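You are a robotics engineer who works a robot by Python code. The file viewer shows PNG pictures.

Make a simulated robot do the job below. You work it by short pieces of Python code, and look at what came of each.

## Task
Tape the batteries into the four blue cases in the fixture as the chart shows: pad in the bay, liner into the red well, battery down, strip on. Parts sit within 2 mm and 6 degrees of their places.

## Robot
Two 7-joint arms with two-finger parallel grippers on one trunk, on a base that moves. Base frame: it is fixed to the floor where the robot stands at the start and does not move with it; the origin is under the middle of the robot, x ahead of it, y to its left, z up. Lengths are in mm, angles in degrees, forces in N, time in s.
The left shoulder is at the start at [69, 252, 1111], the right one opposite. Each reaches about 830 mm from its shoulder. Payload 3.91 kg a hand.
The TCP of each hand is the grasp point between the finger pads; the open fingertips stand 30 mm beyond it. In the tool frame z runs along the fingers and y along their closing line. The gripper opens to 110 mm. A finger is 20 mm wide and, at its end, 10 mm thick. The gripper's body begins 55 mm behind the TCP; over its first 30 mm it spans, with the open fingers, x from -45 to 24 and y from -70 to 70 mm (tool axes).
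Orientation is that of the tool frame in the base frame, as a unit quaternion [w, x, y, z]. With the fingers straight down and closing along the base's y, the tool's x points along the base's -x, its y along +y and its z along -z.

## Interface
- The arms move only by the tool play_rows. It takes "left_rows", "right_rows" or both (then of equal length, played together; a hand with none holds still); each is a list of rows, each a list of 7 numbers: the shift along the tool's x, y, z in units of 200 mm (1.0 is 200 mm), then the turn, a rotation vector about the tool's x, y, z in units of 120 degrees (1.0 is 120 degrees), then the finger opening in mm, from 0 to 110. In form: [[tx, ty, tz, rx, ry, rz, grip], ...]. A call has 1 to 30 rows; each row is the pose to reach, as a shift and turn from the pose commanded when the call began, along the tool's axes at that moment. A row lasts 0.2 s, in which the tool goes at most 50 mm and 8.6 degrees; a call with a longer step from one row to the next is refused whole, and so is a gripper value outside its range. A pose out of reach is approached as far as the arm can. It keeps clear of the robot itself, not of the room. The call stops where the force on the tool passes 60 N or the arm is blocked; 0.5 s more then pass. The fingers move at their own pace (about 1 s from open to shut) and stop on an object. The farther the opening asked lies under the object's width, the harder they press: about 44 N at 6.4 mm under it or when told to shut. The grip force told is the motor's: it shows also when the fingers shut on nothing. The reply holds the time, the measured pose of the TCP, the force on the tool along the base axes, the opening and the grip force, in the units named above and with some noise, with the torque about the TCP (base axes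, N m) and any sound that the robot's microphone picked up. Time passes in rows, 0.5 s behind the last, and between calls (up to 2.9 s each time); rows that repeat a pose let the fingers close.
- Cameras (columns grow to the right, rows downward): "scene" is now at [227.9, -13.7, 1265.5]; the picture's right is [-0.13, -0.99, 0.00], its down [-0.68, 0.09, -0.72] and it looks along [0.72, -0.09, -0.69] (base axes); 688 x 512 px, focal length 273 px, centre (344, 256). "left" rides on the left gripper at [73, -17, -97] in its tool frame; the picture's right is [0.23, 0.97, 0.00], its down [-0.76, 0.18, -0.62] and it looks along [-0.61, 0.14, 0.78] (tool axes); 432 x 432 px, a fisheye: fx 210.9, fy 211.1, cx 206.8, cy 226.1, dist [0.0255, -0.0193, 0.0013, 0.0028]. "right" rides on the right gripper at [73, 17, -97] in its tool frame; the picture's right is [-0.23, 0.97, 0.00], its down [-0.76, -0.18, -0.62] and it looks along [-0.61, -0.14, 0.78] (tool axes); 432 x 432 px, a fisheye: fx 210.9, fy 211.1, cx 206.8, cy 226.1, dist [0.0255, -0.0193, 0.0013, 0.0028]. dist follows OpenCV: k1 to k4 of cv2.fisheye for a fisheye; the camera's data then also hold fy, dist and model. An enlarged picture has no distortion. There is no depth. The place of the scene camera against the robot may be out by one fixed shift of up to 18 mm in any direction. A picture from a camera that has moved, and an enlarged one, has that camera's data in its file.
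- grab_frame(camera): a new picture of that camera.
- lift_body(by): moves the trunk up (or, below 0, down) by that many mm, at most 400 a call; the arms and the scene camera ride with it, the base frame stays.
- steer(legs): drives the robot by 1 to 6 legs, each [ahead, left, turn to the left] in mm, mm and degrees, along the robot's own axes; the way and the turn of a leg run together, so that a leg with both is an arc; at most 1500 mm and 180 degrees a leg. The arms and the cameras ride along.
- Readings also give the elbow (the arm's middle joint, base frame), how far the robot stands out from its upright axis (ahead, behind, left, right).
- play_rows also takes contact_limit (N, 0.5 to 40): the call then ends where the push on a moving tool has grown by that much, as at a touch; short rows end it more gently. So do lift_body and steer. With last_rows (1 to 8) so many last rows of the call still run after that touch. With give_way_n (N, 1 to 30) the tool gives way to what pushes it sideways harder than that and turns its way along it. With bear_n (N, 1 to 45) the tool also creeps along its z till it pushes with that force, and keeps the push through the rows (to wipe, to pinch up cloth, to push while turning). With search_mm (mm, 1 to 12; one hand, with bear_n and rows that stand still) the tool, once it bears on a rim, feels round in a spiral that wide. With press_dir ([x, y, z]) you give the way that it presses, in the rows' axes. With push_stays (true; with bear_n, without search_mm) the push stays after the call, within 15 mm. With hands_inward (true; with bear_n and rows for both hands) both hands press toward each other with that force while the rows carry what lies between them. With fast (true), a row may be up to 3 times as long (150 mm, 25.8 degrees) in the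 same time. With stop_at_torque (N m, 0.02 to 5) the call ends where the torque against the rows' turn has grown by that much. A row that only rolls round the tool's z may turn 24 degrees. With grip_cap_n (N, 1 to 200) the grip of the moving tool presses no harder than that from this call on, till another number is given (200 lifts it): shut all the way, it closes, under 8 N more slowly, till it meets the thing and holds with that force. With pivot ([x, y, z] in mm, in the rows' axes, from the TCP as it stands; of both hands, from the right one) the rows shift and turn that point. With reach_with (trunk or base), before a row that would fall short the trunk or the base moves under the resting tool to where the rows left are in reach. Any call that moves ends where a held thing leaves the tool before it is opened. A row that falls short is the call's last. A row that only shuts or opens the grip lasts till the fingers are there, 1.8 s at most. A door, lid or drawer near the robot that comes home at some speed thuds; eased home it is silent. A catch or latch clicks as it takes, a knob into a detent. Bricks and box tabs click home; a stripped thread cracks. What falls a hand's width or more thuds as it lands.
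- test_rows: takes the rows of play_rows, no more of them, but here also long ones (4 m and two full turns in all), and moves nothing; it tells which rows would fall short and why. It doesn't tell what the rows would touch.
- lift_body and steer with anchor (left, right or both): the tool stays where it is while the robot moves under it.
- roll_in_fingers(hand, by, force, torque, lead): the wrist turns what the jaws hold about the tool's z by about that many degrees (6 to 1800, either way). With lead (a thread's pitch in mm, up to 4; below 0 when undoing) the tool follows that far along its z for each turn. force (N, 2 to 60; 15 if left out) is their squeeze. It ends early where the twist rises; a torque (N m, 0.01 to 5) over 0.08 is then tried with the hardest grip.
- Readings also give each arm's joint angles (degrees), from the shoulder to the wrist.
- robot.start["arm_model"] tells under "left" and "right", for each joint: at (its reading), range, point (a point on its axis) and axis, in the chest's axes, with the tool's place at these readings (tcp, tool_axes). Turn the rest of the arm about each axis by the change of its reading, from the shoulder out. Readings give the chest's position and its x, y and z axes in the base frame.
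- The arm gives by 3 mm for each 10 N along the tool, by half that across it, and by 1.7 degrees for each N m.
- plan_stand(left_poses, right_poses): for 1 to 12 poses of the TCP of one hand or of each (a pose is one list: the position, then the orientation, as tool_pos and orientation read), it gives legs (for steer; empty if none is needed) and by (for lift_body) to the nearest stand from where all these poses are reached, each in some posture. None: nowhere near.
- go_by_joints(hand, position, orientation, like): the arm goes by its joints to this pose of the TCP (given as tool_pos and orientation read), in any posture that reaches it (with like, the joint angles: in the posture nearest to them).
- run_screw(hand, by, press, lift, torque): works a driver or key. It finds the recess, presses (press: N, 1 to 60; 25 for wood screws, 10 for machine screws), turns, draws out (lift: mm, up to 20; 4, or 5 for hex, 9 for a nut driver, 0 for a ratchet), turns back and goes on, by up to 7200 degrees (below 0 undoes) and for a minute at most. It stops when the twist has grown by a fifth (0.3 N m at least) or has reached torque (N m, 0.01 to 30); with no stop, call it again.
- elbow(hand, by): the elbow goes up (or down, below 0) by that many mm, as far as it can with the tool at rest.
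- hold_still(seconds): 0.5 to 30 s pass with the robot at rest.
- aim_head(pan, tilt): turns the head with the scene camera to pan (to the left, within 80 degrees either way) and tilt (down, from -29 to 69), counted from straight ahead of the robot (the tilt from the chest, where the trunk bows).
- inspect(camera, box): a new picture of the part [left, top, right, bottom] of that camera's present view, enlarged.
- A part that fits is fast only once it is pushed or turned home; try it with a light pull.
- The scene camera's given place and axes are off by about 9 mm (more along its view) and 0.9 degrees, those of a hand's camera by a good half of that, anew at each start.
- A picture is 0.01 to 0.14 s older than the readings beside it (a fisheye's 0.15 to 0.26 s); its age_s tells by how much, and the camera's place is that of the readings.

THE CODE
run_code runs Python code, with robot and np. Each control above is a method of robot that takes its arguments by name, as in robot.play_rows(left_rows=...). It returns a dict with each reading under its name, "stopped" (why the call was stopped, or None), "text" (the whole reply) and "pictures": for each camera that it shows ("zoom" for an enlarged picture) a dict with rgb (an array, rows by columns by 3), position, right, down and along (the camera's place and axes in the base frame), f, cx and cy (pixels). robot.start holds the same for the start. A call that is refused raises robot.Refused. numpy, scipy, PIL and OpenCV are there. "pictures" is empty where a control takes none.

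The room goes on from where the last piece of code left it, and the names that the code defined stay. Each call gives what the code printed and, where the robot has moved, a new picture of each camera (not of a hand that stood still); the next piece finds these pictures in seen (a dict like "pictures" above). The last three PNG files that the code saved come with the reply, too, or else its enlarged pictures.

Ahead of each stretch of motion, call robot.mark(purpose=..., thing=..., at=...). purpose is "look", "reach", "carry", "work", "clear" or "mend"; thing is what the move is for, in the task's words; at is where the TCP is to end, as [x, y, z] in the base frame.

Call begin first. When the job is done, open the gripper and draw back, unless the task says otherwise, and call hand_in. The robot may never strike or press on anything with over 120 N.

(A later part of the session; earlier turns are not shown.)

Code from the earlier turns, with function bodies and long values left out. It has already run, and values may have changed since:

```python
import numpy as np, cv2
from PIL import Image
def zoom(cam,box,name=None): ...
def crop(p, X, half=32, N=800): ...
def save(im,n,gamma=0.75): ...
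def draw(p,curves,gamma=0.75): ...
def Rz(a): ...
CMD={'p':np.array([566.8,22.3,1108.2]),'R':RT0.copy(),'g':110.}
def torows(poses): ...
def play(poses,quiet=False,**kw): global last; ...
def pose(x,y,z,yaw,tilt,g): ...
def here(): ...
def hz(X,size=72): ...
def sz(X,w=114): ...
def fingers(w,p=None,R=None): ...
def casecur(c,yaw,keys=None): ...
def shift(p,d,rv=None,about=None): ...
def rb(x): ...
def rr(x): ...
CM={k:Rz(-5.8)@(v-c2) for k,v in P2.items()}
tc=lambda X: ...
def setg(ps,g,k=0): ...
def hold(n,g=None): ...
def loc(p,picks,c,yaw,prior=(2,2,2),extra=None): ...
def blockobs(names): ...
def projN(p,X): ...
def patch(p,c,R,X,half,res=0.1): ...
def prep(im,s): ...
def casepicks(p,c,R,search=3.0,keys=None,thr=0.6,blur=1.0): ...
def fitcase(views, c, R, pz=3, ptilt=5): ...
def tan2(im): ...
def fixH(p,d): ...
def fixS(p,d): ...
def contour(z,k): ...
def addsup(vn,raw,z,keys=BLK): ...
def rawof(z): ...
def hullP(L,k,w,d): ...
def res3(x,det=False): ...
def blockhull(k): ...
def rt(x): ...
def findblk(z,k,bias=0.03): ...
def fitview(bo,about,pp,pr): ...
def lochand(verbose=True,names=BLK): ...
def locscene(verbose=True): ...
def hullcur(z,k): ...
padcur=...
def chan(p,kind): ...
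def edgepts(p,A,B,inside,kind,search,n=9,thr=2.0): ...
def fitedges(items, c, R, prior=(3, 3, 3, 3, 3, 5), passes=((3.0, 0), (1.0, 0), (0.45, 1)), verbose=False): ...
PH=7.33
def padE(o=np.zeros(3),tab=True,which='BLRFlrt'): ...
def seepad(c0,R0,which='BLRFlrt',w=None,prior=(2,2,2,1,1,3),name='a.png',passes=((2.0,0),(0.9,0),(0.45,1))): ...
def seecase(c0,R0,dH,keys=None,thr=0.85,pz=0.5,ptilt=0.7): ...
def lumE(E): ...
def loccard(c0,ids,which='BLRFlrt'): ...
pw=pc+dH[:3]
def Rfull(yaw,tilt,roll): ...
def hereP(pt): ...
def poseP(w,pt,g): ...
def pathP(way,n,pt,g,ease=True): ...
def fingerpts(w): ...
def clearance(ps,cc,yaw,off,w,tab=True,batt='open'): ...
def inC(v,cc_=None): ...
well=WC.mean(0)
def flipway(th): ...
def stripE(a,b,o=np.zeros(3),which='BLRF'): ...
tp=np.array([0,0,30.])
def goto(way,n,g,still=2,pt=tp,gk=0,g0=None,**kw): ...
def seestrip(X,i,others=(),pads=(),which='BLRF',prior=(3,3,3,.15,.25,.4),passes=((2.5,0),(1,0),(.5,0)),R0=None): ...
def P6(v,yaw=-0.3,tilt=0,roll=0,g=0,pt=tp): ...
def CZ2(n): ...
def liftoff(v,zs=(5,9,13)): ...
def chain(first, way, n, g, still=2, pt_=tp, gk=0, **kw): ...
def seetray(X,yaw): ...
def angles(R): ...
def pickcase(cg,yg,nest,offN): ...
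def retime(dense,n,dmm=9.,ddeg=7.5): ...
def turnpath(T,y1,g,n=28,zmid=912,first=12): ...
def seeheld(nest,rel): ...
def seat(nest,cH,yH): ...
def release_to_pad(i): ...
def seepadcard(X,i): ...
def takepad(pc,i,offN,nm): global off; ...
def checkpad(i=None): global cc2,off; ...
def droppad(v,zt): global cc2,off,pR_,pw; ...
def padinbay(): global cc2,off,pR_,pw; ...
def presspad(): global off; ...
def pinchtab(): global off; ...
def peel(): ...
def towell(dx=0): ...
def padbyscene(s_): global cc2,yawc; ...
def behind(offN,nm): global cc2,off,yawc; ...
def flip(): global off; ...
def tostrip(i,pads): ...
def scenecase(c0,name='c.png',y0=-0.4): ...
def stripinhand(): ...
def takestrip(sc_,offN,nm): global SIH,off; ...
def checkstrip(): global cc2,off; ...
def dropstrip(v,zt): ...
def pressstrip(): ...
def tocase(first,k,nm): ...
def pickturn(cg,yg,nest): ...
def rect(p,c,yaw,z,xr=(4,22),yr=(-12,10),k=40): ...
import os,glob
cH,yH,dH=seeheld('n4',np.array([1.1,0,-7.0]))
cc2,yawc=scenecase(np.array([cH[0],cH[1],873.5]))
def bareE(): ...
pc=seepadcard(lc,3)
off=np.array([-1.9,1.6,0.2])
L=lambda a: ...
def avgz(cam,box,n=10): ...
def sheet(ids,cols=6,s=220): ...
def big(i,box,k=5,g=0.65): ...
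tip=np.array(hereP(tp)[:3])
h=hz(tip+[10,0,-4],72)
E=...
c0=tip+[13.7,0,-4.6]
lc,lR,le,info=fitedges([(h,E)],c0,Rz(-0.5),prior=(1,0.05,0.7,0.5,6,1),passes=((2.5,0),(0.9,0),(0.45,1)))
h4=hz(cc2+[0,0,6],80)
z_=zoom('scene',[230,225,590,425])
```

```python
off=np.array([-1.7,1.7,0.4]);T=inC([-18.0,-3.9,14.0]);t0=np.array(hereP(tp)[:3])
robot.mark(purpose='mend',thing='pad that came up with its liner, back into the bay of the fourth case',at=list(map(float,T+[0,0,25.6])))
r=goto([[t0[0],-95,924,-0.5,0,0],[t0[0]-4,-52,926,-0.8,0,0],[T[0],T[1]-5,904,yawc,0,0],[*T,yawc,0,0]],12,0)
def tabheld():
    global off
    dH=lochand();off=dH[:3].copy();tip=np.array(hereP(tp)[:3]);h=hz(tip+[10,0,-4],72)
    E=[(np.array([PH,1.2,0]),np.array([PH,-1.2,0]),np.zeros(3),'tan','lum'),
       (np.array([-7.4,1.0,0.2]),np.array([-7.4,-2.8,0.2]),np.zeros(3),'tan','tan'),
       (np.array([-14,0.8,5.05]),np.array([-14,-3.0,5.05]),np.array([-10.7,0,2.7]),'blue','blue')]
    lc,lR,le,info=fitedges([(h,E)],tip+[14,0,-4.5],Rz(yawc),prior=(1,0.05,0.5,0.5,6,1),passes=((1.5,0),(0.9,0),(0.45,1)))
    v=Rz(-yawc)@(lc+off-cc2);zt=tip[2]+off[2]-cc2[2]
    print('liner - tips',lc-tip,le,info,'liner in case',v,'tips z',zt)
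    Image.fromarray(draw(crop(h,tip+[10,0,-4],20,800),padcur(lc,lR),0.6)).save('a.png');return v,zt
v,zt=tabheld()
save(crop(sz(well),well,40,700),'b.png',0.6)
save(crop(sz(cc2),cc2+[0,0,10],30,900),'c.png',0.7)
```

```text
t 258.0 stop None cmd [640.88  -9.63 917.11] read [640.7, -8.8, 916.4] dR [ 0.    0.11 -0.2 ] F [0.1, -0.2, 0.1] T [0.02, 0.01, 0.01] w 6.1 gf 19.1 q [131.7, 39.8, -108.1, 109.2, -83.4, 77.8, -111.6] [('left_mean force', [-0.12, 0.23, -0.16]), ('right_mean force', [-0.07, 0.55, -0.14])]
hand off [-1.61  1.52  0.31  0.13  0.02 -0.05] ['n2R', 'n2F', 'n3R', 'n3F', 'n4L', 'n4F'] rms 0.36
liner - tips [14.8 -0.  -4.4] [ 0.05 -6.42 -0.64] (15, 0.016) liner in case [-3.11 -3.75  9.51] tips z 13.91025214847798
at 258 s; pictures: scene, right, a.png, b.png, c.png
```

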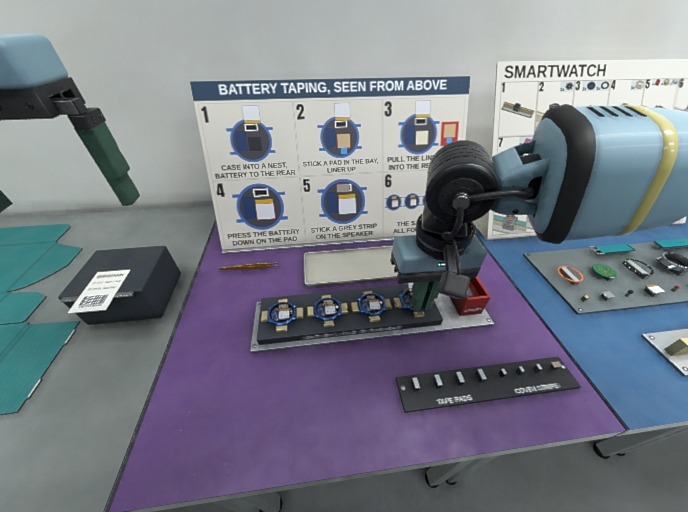

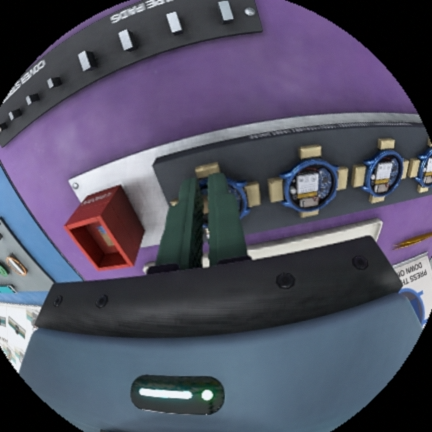

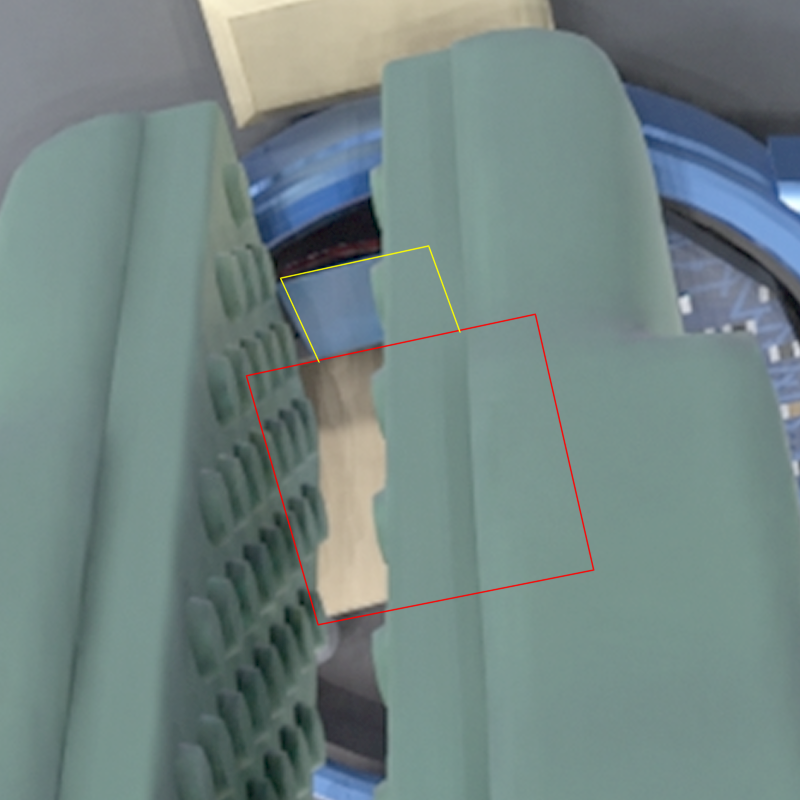

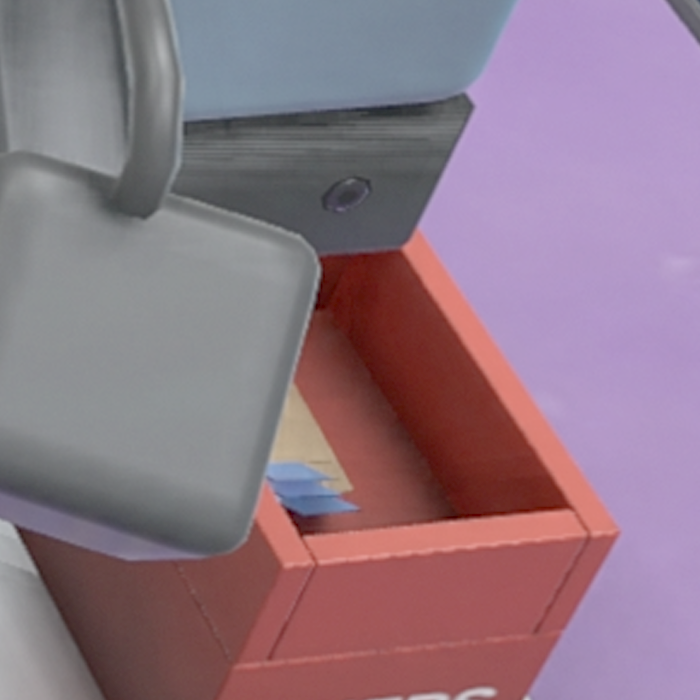

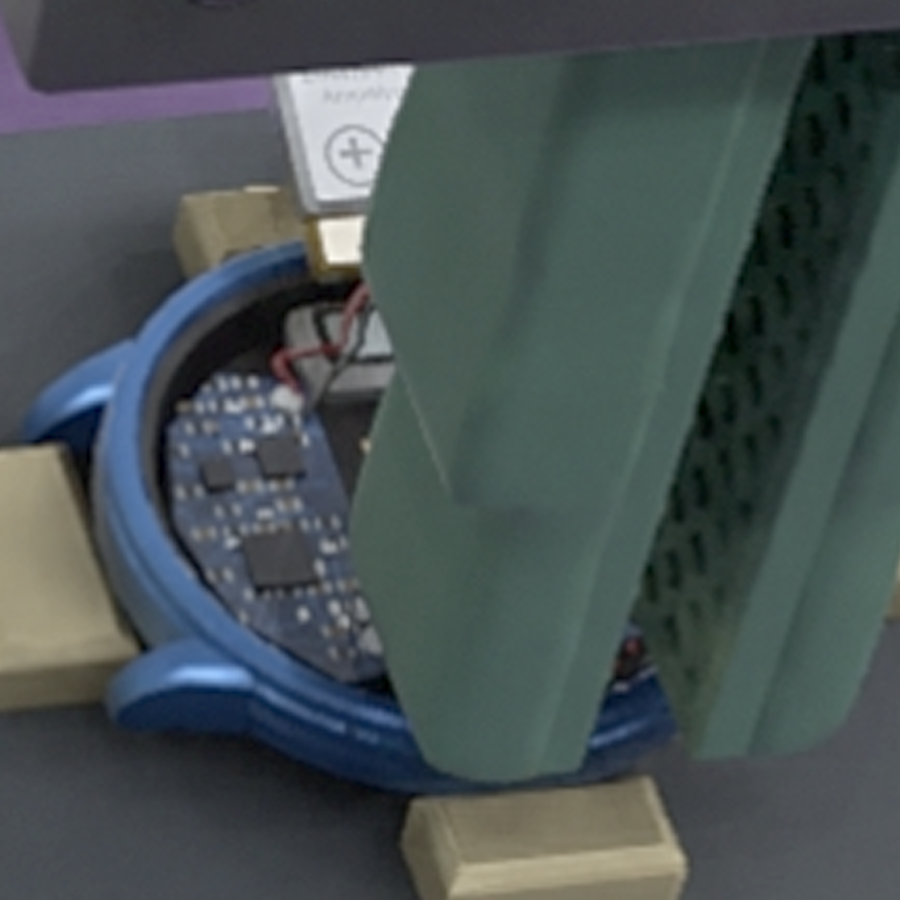

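```python
tip=np.array(hereP(tp)[:3]);T=tip+[-0.35,-0.1,9.55-zt]
r=play([P6(T+[0,0,dz],yawc) for dz in(2.2,0.7,0,0,0)])
v,zt=tabheld()
assert zt<10.4 and abs(v[1]+3.9)<0.8 and abs(v[0]+3.6)<1.1
r=play(hold(3,12))
dH=lochand();off=dH[:3].copy();tip=np.array(hereP(tp)[:3]);zt=tip[2]+off[2]-cc2[2]
pc,pR_,h=seepad(cc2+Rz(yawc)@[-3.9,-3.9,5.05]-off,Rz(yawc),'BFlrt',prior=(2,2,0.3,1,2,4));pw=pc+off
print('pad in case',Rz(-yawc)@(pw-cc2),'tips z',zt)
save(crop(h,pc+[-3,0,1],13,900),'b.png',0.65)
```

```text
t 259.1 stop None cmd [640.53  -9.73 912.75] read [641.6, -9.3, 912.6] dR [-0.11  0.12 -0.08] F [-0.3, -0.2, 1.0] T [-0.01, 0.02, 0.0] w 6.1 gf 19.3 q [131.3, 39.6, -108.9, 109.1, -83.9, 76.9, -111.5] [('left_mean force', [0.4, 0.11, -0.24]), ('right_mean force', [-0.22, 0.15, 0.06])]
hand off [-1.15  1.72  1.55  0.16  0.01 -0.01] ['n2R', 'n3R', 'n3F', 'n4L'] rms 0.36
liner - tips [14.81 -0.   -4.4 ] [ 0.04 -6.62 -0.52] (15, 0.017) liner in case [-2.99 -3.64  6.39] tips z 10.788086671352858
Traceback (most recent call last):
  File "code130", line 4, in <module>
    assert zt<10.4 and abs(v[1]+3.9)<0.8 and abs(v[0]+3.6)<1.1
           ^^^^^^^^^^^^^^^^^^^^^^^^^^^^^^^^^^^^^^^^^^^^^^^^^^^
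AssertionError
at 259 s; pictures: scene, right, a.png
```

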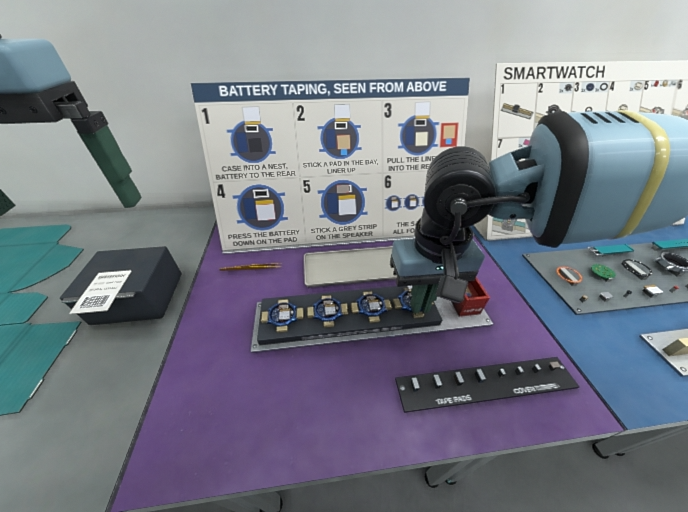

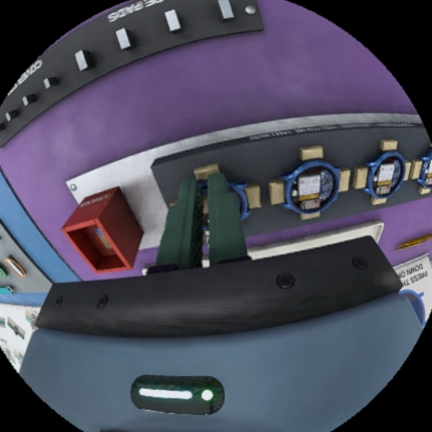

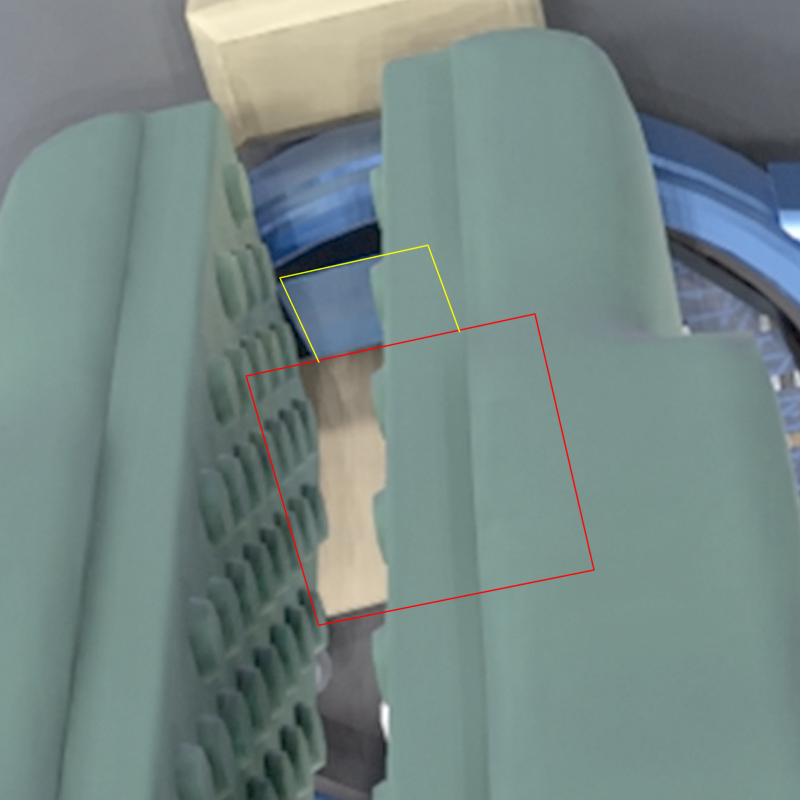

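```python
tip=np.array(hereP(tp)[:3]);T=tip+[-0.25,-0.2,-1.2]
r=play([P6(T,yawc)]*2+[P6(T,yawc,g=12)]*3)
dH=lochand();off=dH[:3].copy();tip=np.array(hereP(tp)[:3]);zt=tip[2]+off[2]-cc2[2]
pc,pR_,h=seepad(cc2+Rz(yawc)@[-3.9,-3.9,5.05]-off,Rz(yawc),'BFlrt',prior=(2,2,0.3,1,2,4));pw=pc+off
print('pad in case',Rz(-yawc)@(pw-cc2),'tips z',zt)
save(crop(h,pc+[-3,0,1],13,900),'b.png',0.65)
```

```text
t 260.4 stop None cmd [640.28  -9.93 911.55] read [641.6, -9.2, 912.5] dR [-0.   -0.11 -0.2 ] F [0.6, -0.3, 2.3] T [-0.03, -0.02, -0.01] w 11.7 gf 0.0 q [131.3, 39.6, -108.9, 109.2, -84.0, 76.9, -111.4] [('left_mean force', [0.0, 0.01, -0.13]), ('right_mean force', [-0.12, -0.48, 2.61])]
hand off [-0.91  2.04  1.51  0.16  0.04  0.13] ['n2R', 'n3R', 'n3F', 'n4L', 'n4F'] rms 0.51
pad [654.13  -9.64 876.9 ] [ 0.11 -0.11  1.58] (39, 0.023) tab tip - fingertips [-0.15 -0.1   0.38]
pad in case [-3.96 -3.25  4.91] tips z 9.551594261643572
at 260 s; pictures: scene, right, a.png, b.png
```

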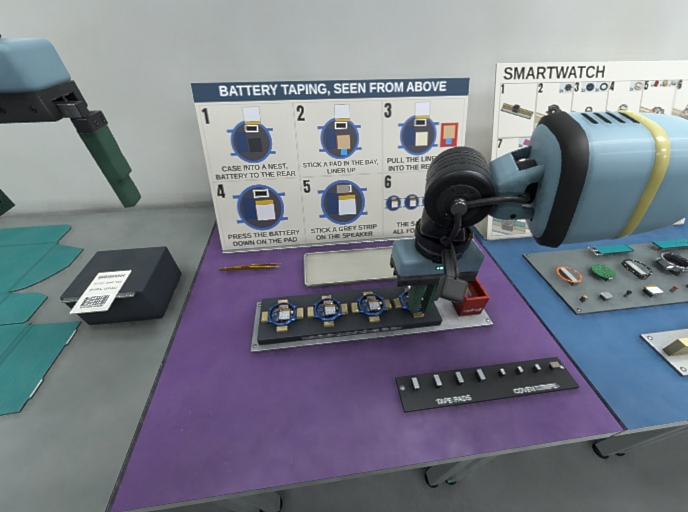

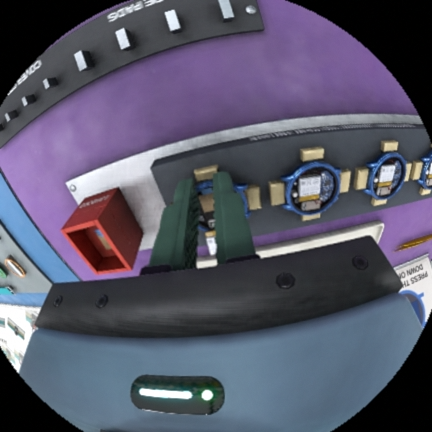

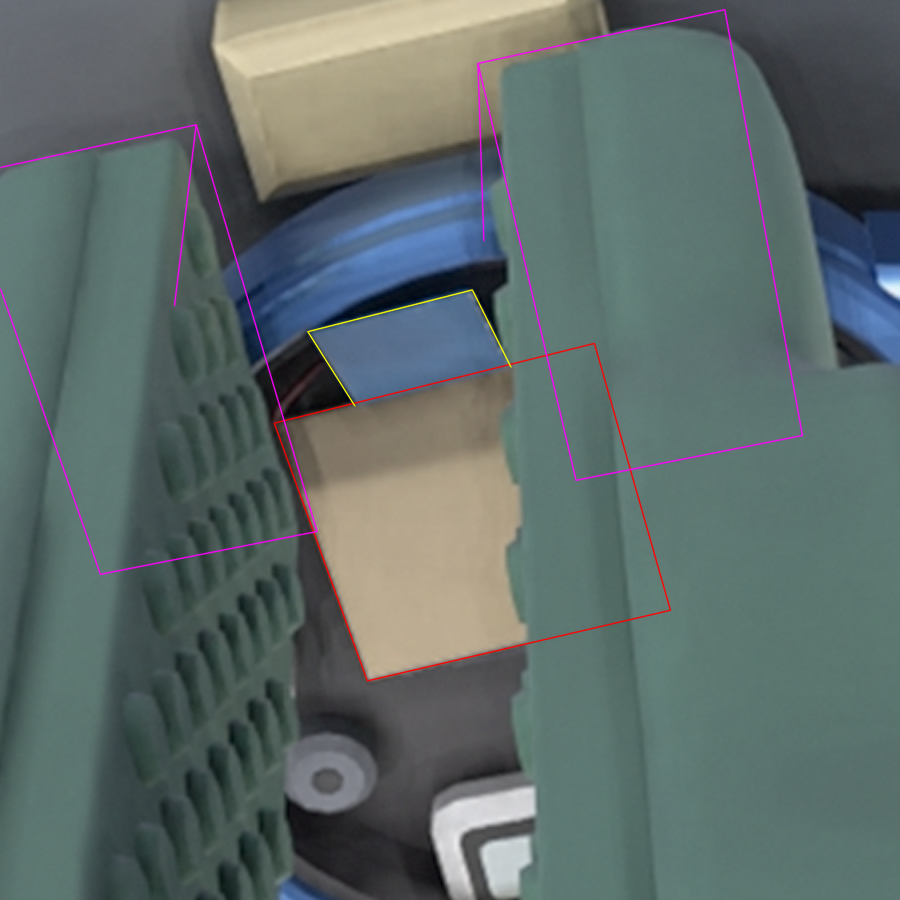

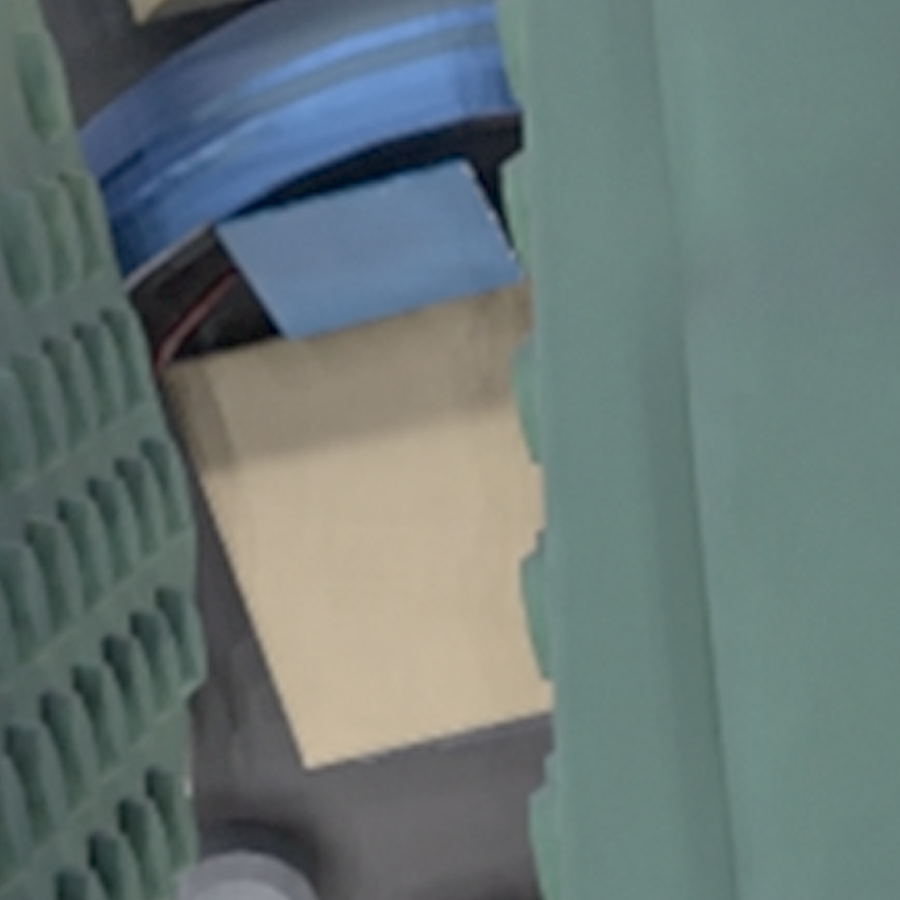

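```python
off=np.array([-1.5,1.4,0.4]);pt=np.array([10,-19.1,30.]);PX,PY=-6.9,-6.1
t0=np.array(hereP(tp)[:3])
first=[P6(t0+[0,0,dz],yawc,g=12) for dz in(2,4.2)]
p,R,_=first[-1];w0=[*(p+R@pt),*angles(R)]
way=[w0,[*inC([-17,-16,15]),yawc,-7,5],[*inC([PX-0.5,PY-1,11]),yawc,-18.5,12.3],[*inC([PX,PY,6.3]),yawc,-20,13]]
ps=pathP(way,9,pt,18.5);print(clearance(ps,cc2,yawc,off,18.2))
pr=[poseP([*inC([PX,PY,z]),yawc,-20,13],pt,18.5) for z in(4.8,3,1,-1,-2.4,-2.4,-2.4,-2.4,-2.4,-2.4,-2.4,-2.4)]
print(robot.test_rows(right_rows=torows(first+ps+pr))['text'][:200])
```

```text
[('rim', 4.0), ('rim', 5.1), ('rim', 5.7), ('rim', 5.4), ('tab', 8.6), ('floor', 7.4), ('floor', 5.7), ('floor', 3.1), ('floor', 1.0)]
every row is in reach
at 260 s; pictures: scene
```

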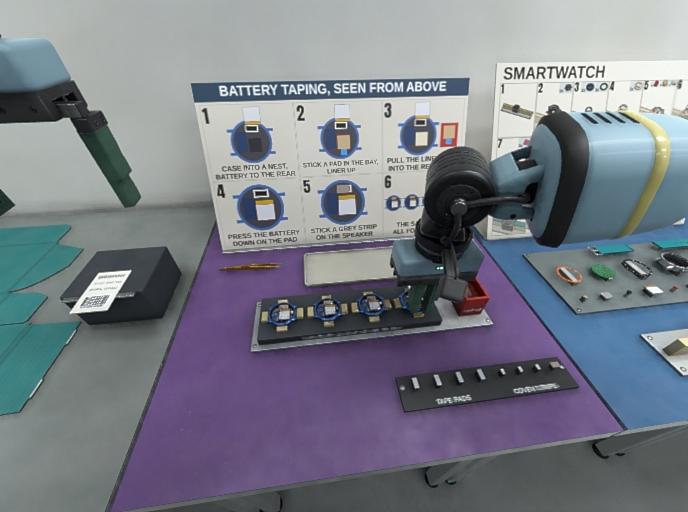

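```python
def clr_all(corner,tilt,roll,w,ptc):
    p,R,g=poseP([*(cc2+Rz(yawc)@np.array(corner,float)),yawc,tilt,roll],ptc,w)
    F=fingerpts(w);Q=(F@R.T+p-cc2)@Rz(yawc);x,y,z=Q.T;r=np.hypot(x,y);o={}
    def m(name,mask,h):
        if mask.any():
            d=np.where(mask,z-h,99);i=d.argmin();o[name]=(round(float(d[i]),1),np.round(Q[i],1).tolist())
    m('rim',(r>19.3)&(r<22.2),9.6);m('pcb',(y>4.9)&(r<19.3)&(np.abs(x)<13),7.7);m('cyl',np.hypot(x-.5,y+15.3)<2.4,8.5);m('spk',(x>9)&(x<17.5)&(y>-9)&(y<5.5),8.4);m('floor',r<19.3,5.05)
    m('tab',(x<-11)&(x>-18)&(np.abs(y+4.1)<3.8),5.5+(-11-x)*.72);m('ring',np.hypot(x-7,y+13)<2.5,7)
    return o
for c in([-7.09,-6.81,4.62],[-5.94,-6.97,4.18],[-6.9,-6.1,4.3]):
    print(c,clr_all(c,-20,13,18.2,pt))
print(CM)
```

```text
[-7.09, -6.81, 4.62] {'rim': (1.4, [-7.1, 20.7, 11.0]), 'pcb': (9.6, [-0.9, 19.2, 17.3]), 'spk': (2.2, [9.8, -8.2, 10.6]), 'floor': (-0.4, [-7.1, -6.8, 4.6]), 'tab': (11.8, [-11.9, -7.8, 17.9]), 'ring': (14.0, [7.0, -10.6, 21.0])}
[-5.94, -6.97, 4.18] {'rim': (0.9, [-5.9, 20.5, 10.5]), 'pcb': (8.5, [-1.7, 19.2, 16.2]), 'spk': (1.1, [9.1, -8.2, 9.5]), 'floor': (-0.9, [-5.9, -7.0, 4.2]), 'tab': (14.4, [-11.8, -7.6, 20.4]), 'ring': (13.3, [7.2, -10.7, 20.3])}
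[-6.9, -6.1, 4.3] {'rim': (1.4, [-6.0, 21.3, 11.0]), 'pcb': (12.9, [-2.1, 19.1, 20.6]), 'spk': (1.6, [9.1, -7.4, 10.0]), 'floor': (-0.8, [-6.9, -6.1, 4.3]), 'tab': (11.6, [-11.7, -7.1, 17.6]), 'ring': (16.8, [7.1, -10.6, 23.8])}
{'batTL': array([31.97,  3.88, 20.28]), 'batTR': array([ 32.12, -12.02,  19.87]), 'batBL': array([19.28,  4.1 , 15.46]), 'batBR': array([ 18.16, -11.54,  16.16]), 'plus': array([21.65,  0.25, 17.24]), 'yelBL': array([15.49,  4.17, 12.85]), 'yelBR': array([ 14.72, -11.77,  13.3 ]), 'cyl': array([  0.91, -15.24,   8.36]), 'ring': array([  7.45, -13.11,   6.42]), 'solR': array([ -6.63, -14.25,   6.08]), 'solF': array([-11.04,   7.  ,   6.84]), 'solB': array([9.39, 7.  , 6.33]), 'orange': array([-4.26, -3.43,  5.17]), 'chip': array([-3.79, 11.46,  7.18]), 'spk': array([13.46, -2.44,  7.94]), 'lugFL': array([-12.09,  24.45,   1.97]), 'lugFR': array([-12.14, -24.27,   1.94]), 'lugBL': array([10.48, 24.35,  1.28]), 'knee': array([11.79,  2.94,  8.74]), 'spk2': array([11.48, -6.46,  7.54]), 'pcb2': array([ 5.24, 11.54,  6.56])}
at 260 s; pictures: none, as the robot has not moved
```

```python
PX,PY=-6.7,-5.7
way=[w0,[*inC([-17,-16,15]),yawc,-7,5],[*inC([PX-0.5,PY-1,11]),yawc,-18.5,12.3],[*inC([PX,PY,6.3]),yawc,-20,13]]
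ps=pathP(way,8,pt,18.5);print(clearance(ps,cc2,yawc,off,18.2))
pr=[poseP([*inC([PX,PY,z]),yawc,-20,13],pt,18.5) for z in(4.8,3,1,-1,-2.6,-2.6,-2.6,-2.6,-2.6,-2.6,-2.6)]
robot.mark(purpose='mend',thing='press the pad onto the floor of the bay again',at=list(map(float,pr[0][0])))
r=play(first+ps+pr)
dH=lochand();print('corner in case frame',Rz(-yawc)@(CMD['p']+CMD['R']@pt+dH[:3]-cc2))
h=fixH(hz(cc2+[-4,-4,6],72),dH);save(crop(h,cc2+[-4,-4,6],16,900),'b.png',0.6)
save(crop(sz(cc2),cc2+[0,0,10],30,900),'c.png',0.7)
```

```text
[('rim', 4.2), ('rim', 5.4), ('tab', 5.7), ('rim', 5.1), ('floor', 8.0), ('floor', 6.1), ('floor', 3.4), ('floor', 1.0)]
t 264.7 stop None cmd [651.33   0.13 905.6 ] read [651.7, 0.0, 912.8] dR [-0.27 -0.45 -0.25] F [-1.9, -1.3, 13.5] T [-0.19, 0.01, -0.03] w 17.8 gf 0.1 q [130.3, 48.6, -109.2, 122.6, -107.7, 60.6, -97.0] [('left_mean force', [0.23, 0.06, -0.3]), ('right_mean force', [-1.47, -0.9, 13.95])]
hand off [-1.51  1.49  7.04  0.04 -0.05  0.09] ['n3R', 'n3F', 'n4F'] rms 0.37
corner in case frame [-6.71 -5.61  4.04]
at 265 s; pictures: scene, right, b.png, c.png
```

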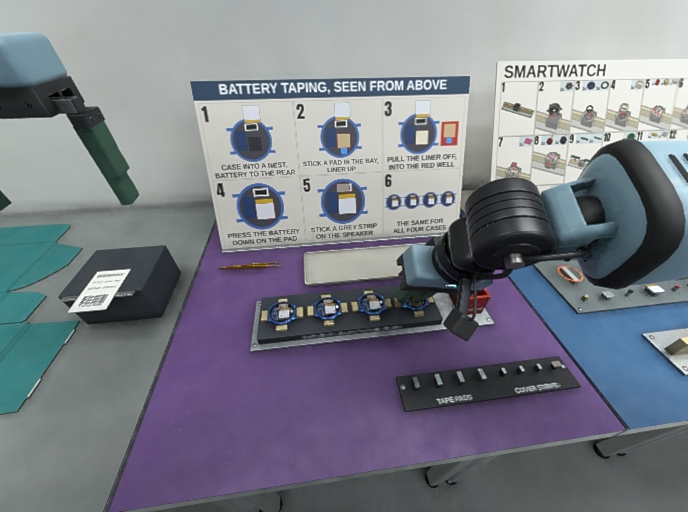

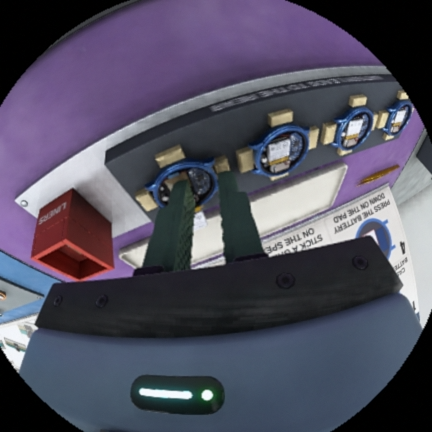

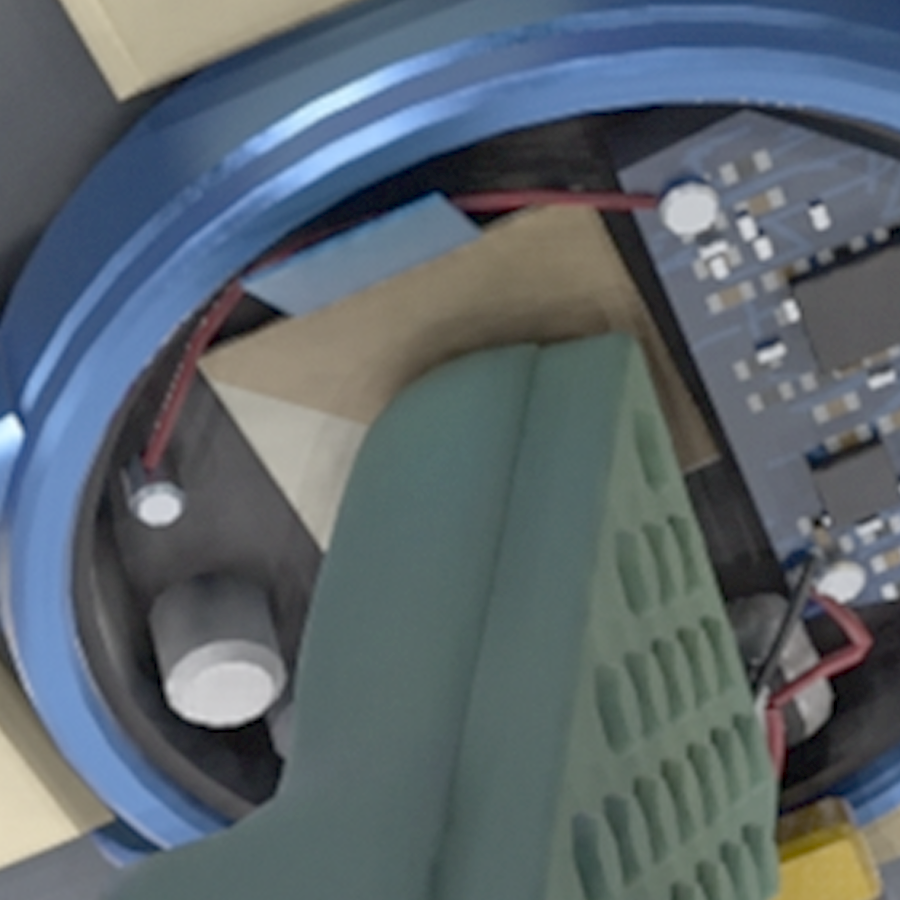

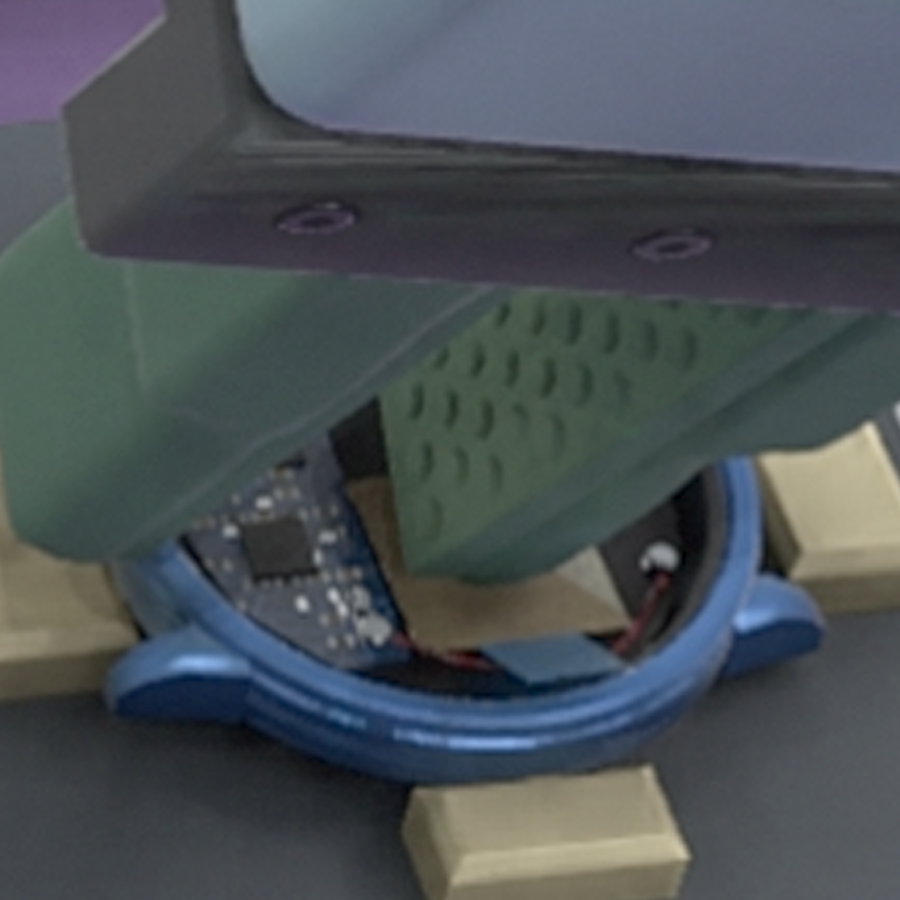

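```python
h=fixH(hz(cc2+[-4,-2,6],72),dH)
ph=casepicks(h,cc2,Rz(yawc),2.5,blur=1.2,thr=.7,keys=['chip','solF','solB','solR','cyl','pcb2'])
cc,Rc,e,sd=fitcase([(h,ph,0.1)],cc2,Rz(yawc),pz=0.15,ptilt=0.3);print('case',cc,e,sd,len(ph))
O=lambda *v:np.array(v,float)
E=[(O(-PH,PH-1.5,0),O(-PH,3.9,0),O(0,0,0),'red','red'),(O(-PH,-PH,0),O(-PH,-4.5,0),O(0,0,0),'red','red'),(O(-PH,-PH,0),O(3,-PH,0),O(0,0,0),'red','red'),(O(-PH,PH,0),O(4,PH,0),O(0,0,0),'red','red')]
pq=fitedges([(h,E)],cc+Rz(yawc)@[-4,-3.2,5.0],Rz(yawc+3),prior=(2,2,0.1,0.3,0.3,4),passes=((1.2,0),(.7,0),(.4,1)))
print('pad in case',Rz(-e[2])@(pq[0]-cc),'turn',pq[2][2]-e[2],pq[3])
Image.fromarray(draw(crop(h,cc2+[-4,-3,6],16,900),padcur(pq[0],pq[1]),0.6)).save('a.png')
Image.fromarray(rect(h,cc,e[2],5.0,xr=(-18,10),yr=(-18,12),k=30)).save('b.png')
```

```text
case [657.23  -4.35 873.44] [ 0.09 -0.03 -0.97] 1.7182442782517862 6
pad in case [-4.13 -3.02  4.95] turn 2.8819856689274364 (36, 0.032)
at 265 s; pictures: a.png, b.png
```

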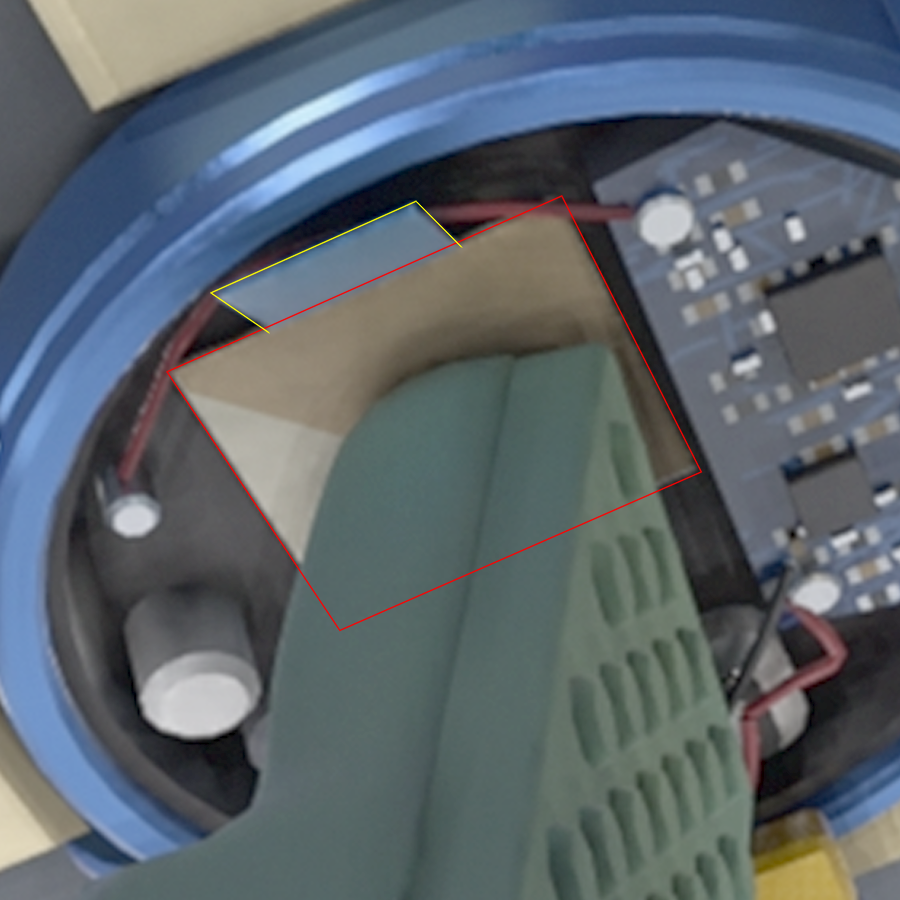

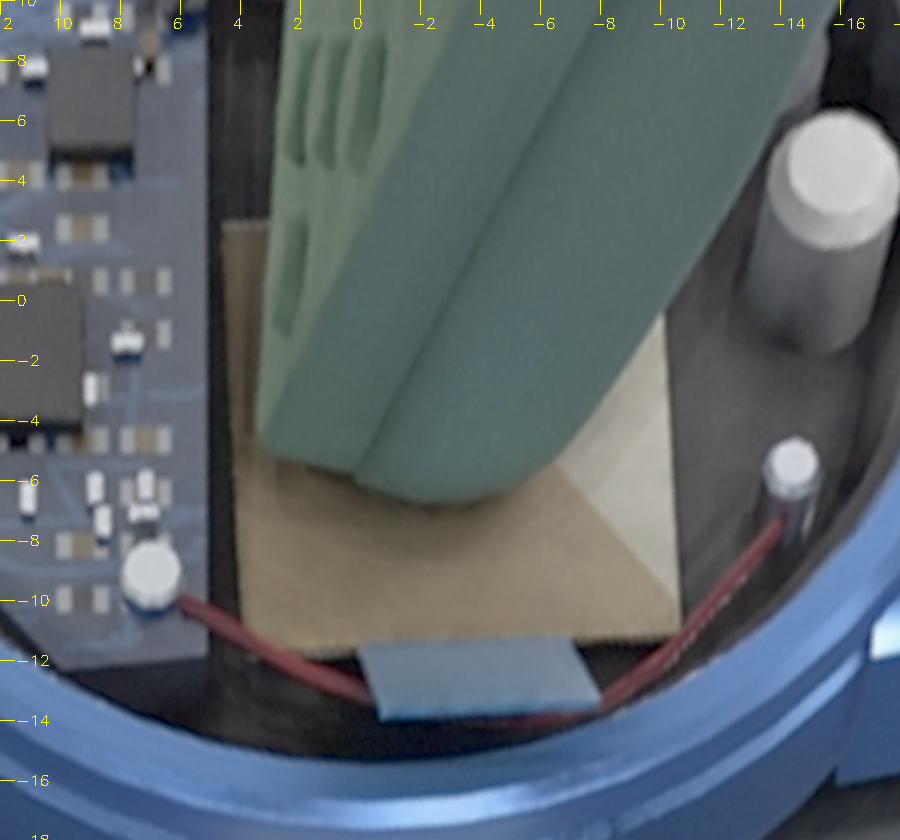

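```python
pw=pq[0].copy();v=Rz(-yawc)@(pw-cc2);yt=yawc+2.2
off=np.array([-1.5,1.4,0.4])
robot.mark(purpose='reach',thing="liner's tab",at=list(map(float,inC([v[0]-13.3,v[1]-0.7,39.7]))))
first=[poseP([*inC([PX,PY,z]),yawc,-20,13],pt,18.5) for z in(2,6.5)]
w1=[*inC([PX-0.6,PY-0.9,11]),yawc,-18.5,12.3];w2=[*inC([-17,-16,14.5]),yawc+1.4,-7,5]
off=np.array([-1.6,1.8,0.6])
endp=P6(inC([v[0]-13.3,v[1]-0.7,11.2]),yt,g=12);e_=endp[0]+endp[1]@pt
chain(first,[w1,w2,[*e_,yt,0,0]],8,12,pt_=pt,gk=1)
dH=lochand();off=dH[:3].copy();tip=np.array(hereP(tp)[:3]);zt=tip[2]+off[2]-cc2[2]
pc,pR,h=seepad(pw-off,Rz(yawc+2.9),'BFlrt',prior=(2,2,0.3,1,2,4));tt=pc+pR@[-14,0,5.05]
print('pad in case',Rz(-yawc)@(pc+off-cc2),'tips z',zt)
save(crop(h,pc+[-3,0,1],13,900),'b.png',0.65)
```

```text
t 267.2 stop None cmd [641.34  -9.5  914.11] read [641.5, -9.0, 912.8] dR [ 0.23 -0.23  0.13] F [-0.1, 0.5, 0.5] T [0.0, -0.03, -0.01] w 11.8 gf 0.1 q [131.5, 39.8, -109.3, 109.3, -84.0, 76.4, -113.9] [('left_mean force', [-0.62, 0.1, -0.03]), ('right_mean force', [-0.34, 0.01, -0.2])]
hand off [-2.    1.07 -0.19  0.3   0.04  0.12] ['n2R', 'n2F', 'n3R', 'n3F', 'n4L', 'n4F'] rms 0.50
pad [655.95  -8.95 877.29] [-0.07 -0.25  1.53] (38, 0.026) tab tip - fingertips [ 0.59  0.18 -1.83]
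pad in case [-3.23 -3.51  3.59] tips z 10.410625866819032
at 267 s; pictures: scene, right, a.png, b.png
```

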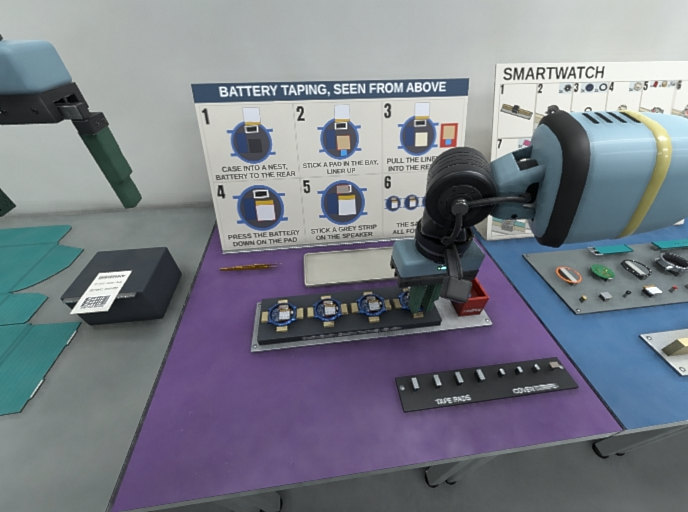

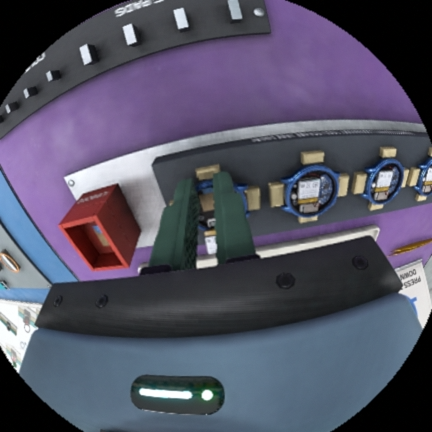

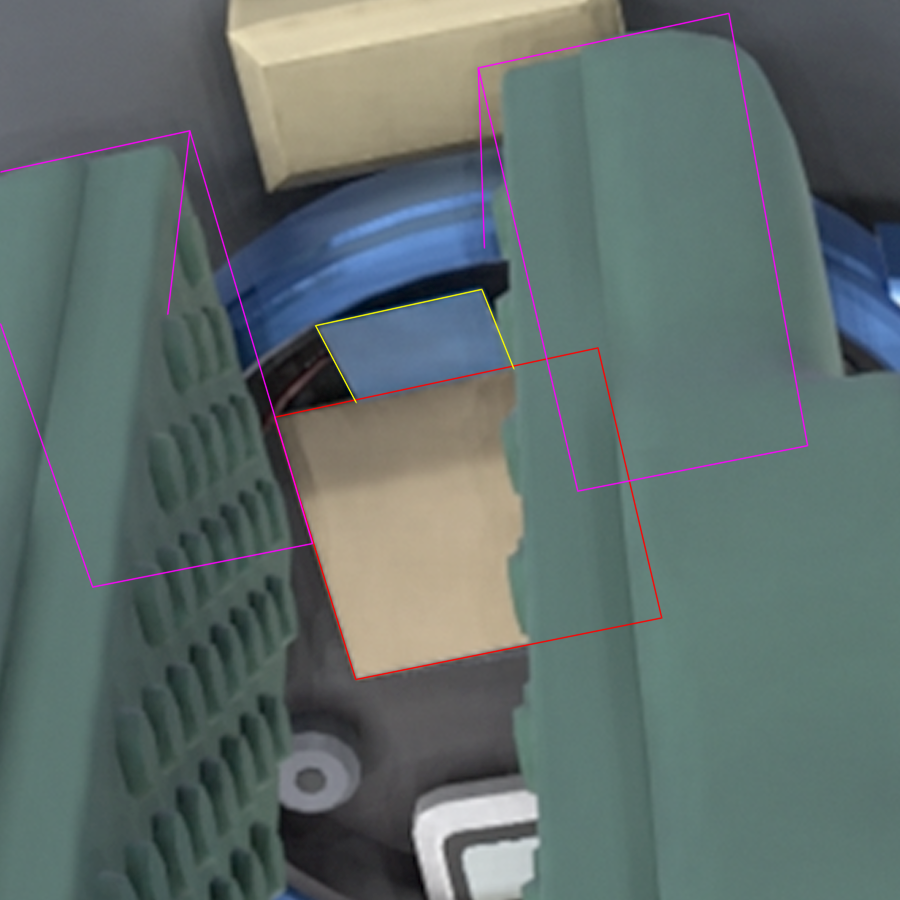

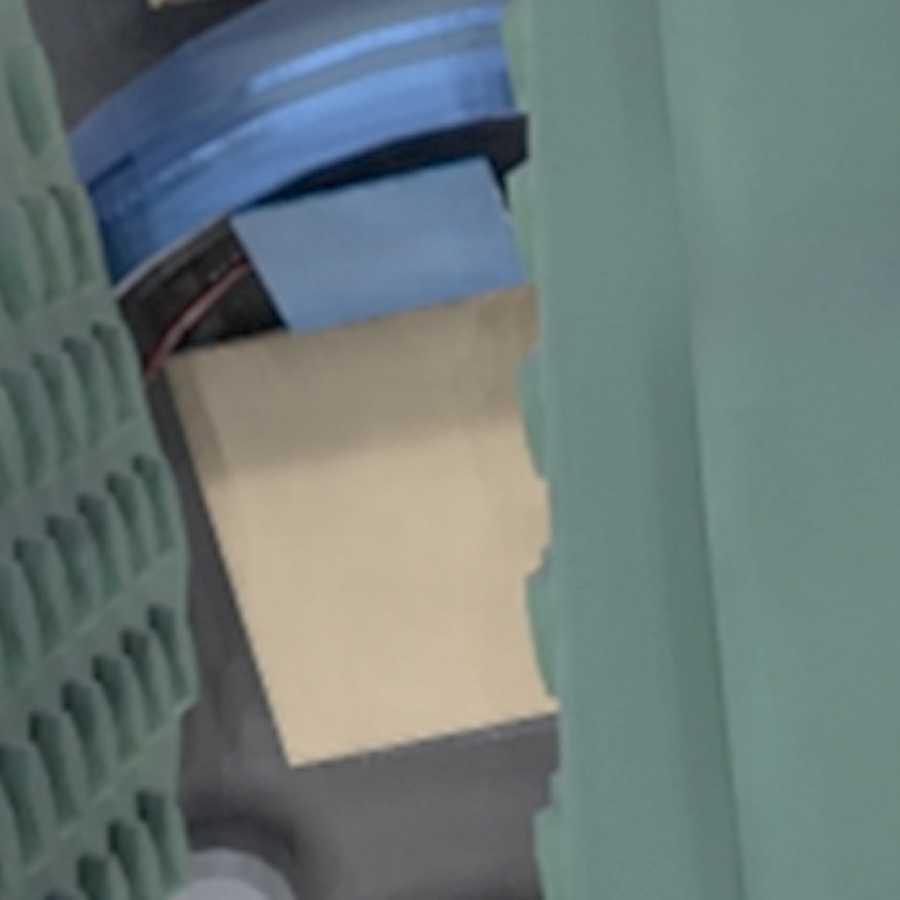

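```python
def seeflat():
    global off
    dH=lochand();off=dH[:3].copy();tip=np.array(hereP(tp)[:3]);zt=tip[2]+off[2]-cc2[2]
    c0=pw-off;c0[2]=cc2[2]+5.0-off[2]
    pc,pR,h=seepad(c0,Rz(yawc+2.9),'BFlrt',prior=(2,2,0.02,1,2,4));tt=pc+pR@[-14,0,5.05]
    print('pad in case',Rz(-yawc)@(pc+off-cc2),'tips z',zt);return tip,tt,zt
tip,tt,zt=seeflat()
T=np.array([tip[0],tip[1]+0.8*(tt[1]-tip[1]),tip[2]-(zt-9.65)-1.2])
r=play([P6(T+[0,0,1],yt,g=12)]+[P6(T,yt,g=12)]*3)
if r['right_mean force'][2]<0.9:
    T=T-[0,0,0.8];r=play([P6(T,yt,g=12)]*3)
tip,tt,zt=seeflat()
```

```text
hand off [-2.07  1.14 -0.1   0.23  0.01  0.09] ['n2R', 'n2F', 'n3R', 'n3F', 'n4L', 'n4F'] rms 0.51
pad [655.12  -8.7  878.61] [0.3  0.35 1.74] (37, 0.028) tab tip - fingertips [-0.18  0.34 -0.36]
pad in case [-4.13 -3.22  5.  ] tips z 10.498912930279744
t 268.1 stop None cmd [641.34  -9.22 912.06] read [640.5, -8.6, 912.5] dR [ 0.23 -0.34  0.13] F [-0.5, -0.3, 1.4] T [-0.03, -0.01, 0.0] w 11.8 gf 0.0 q [131.4, 39.6, -109.3, 109.2, -84.1, 76.3, -113.7] [('left_mean force', [0.15, -0.19, -0.14]), ('right_mean force', [0.12, 0.27, 0.74])]
t 268.8 stop None cmd [641.34  -9.22 911.26] read [640.4, -8.6, 912.4] dR [ 0.23 -0.34  0.13] F [-0.2, -0.8, 4.5] T [-0.05, -0.01, 0.03] w 11.8 gf 0.0 q [131.3, 39.6, -109.3, 109.2, -84.2, 76.3, -113.7] [('left_mean force', [0.13, 0.25, 0.0]), ('right_mean force', [-0.3, -0.13, 3.1])]
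hand off [-1.81  1.82  2.    0.14 -0.04  0.05] ['n2R', 'n2F', 'n3R', 'n3F', 'n4L', 'n4F'] rms 0.46
pad [654.9   -9.23 876.5 ] [0.08 0.09 1.95] (41, 0.016) tab tip - fingertips [-0.43 -0.49  0.32]
pad in case [-4.1  -3.07  5.  ] tips z 9.753206500514239
at 269 s; pictures: scene, a.png
```

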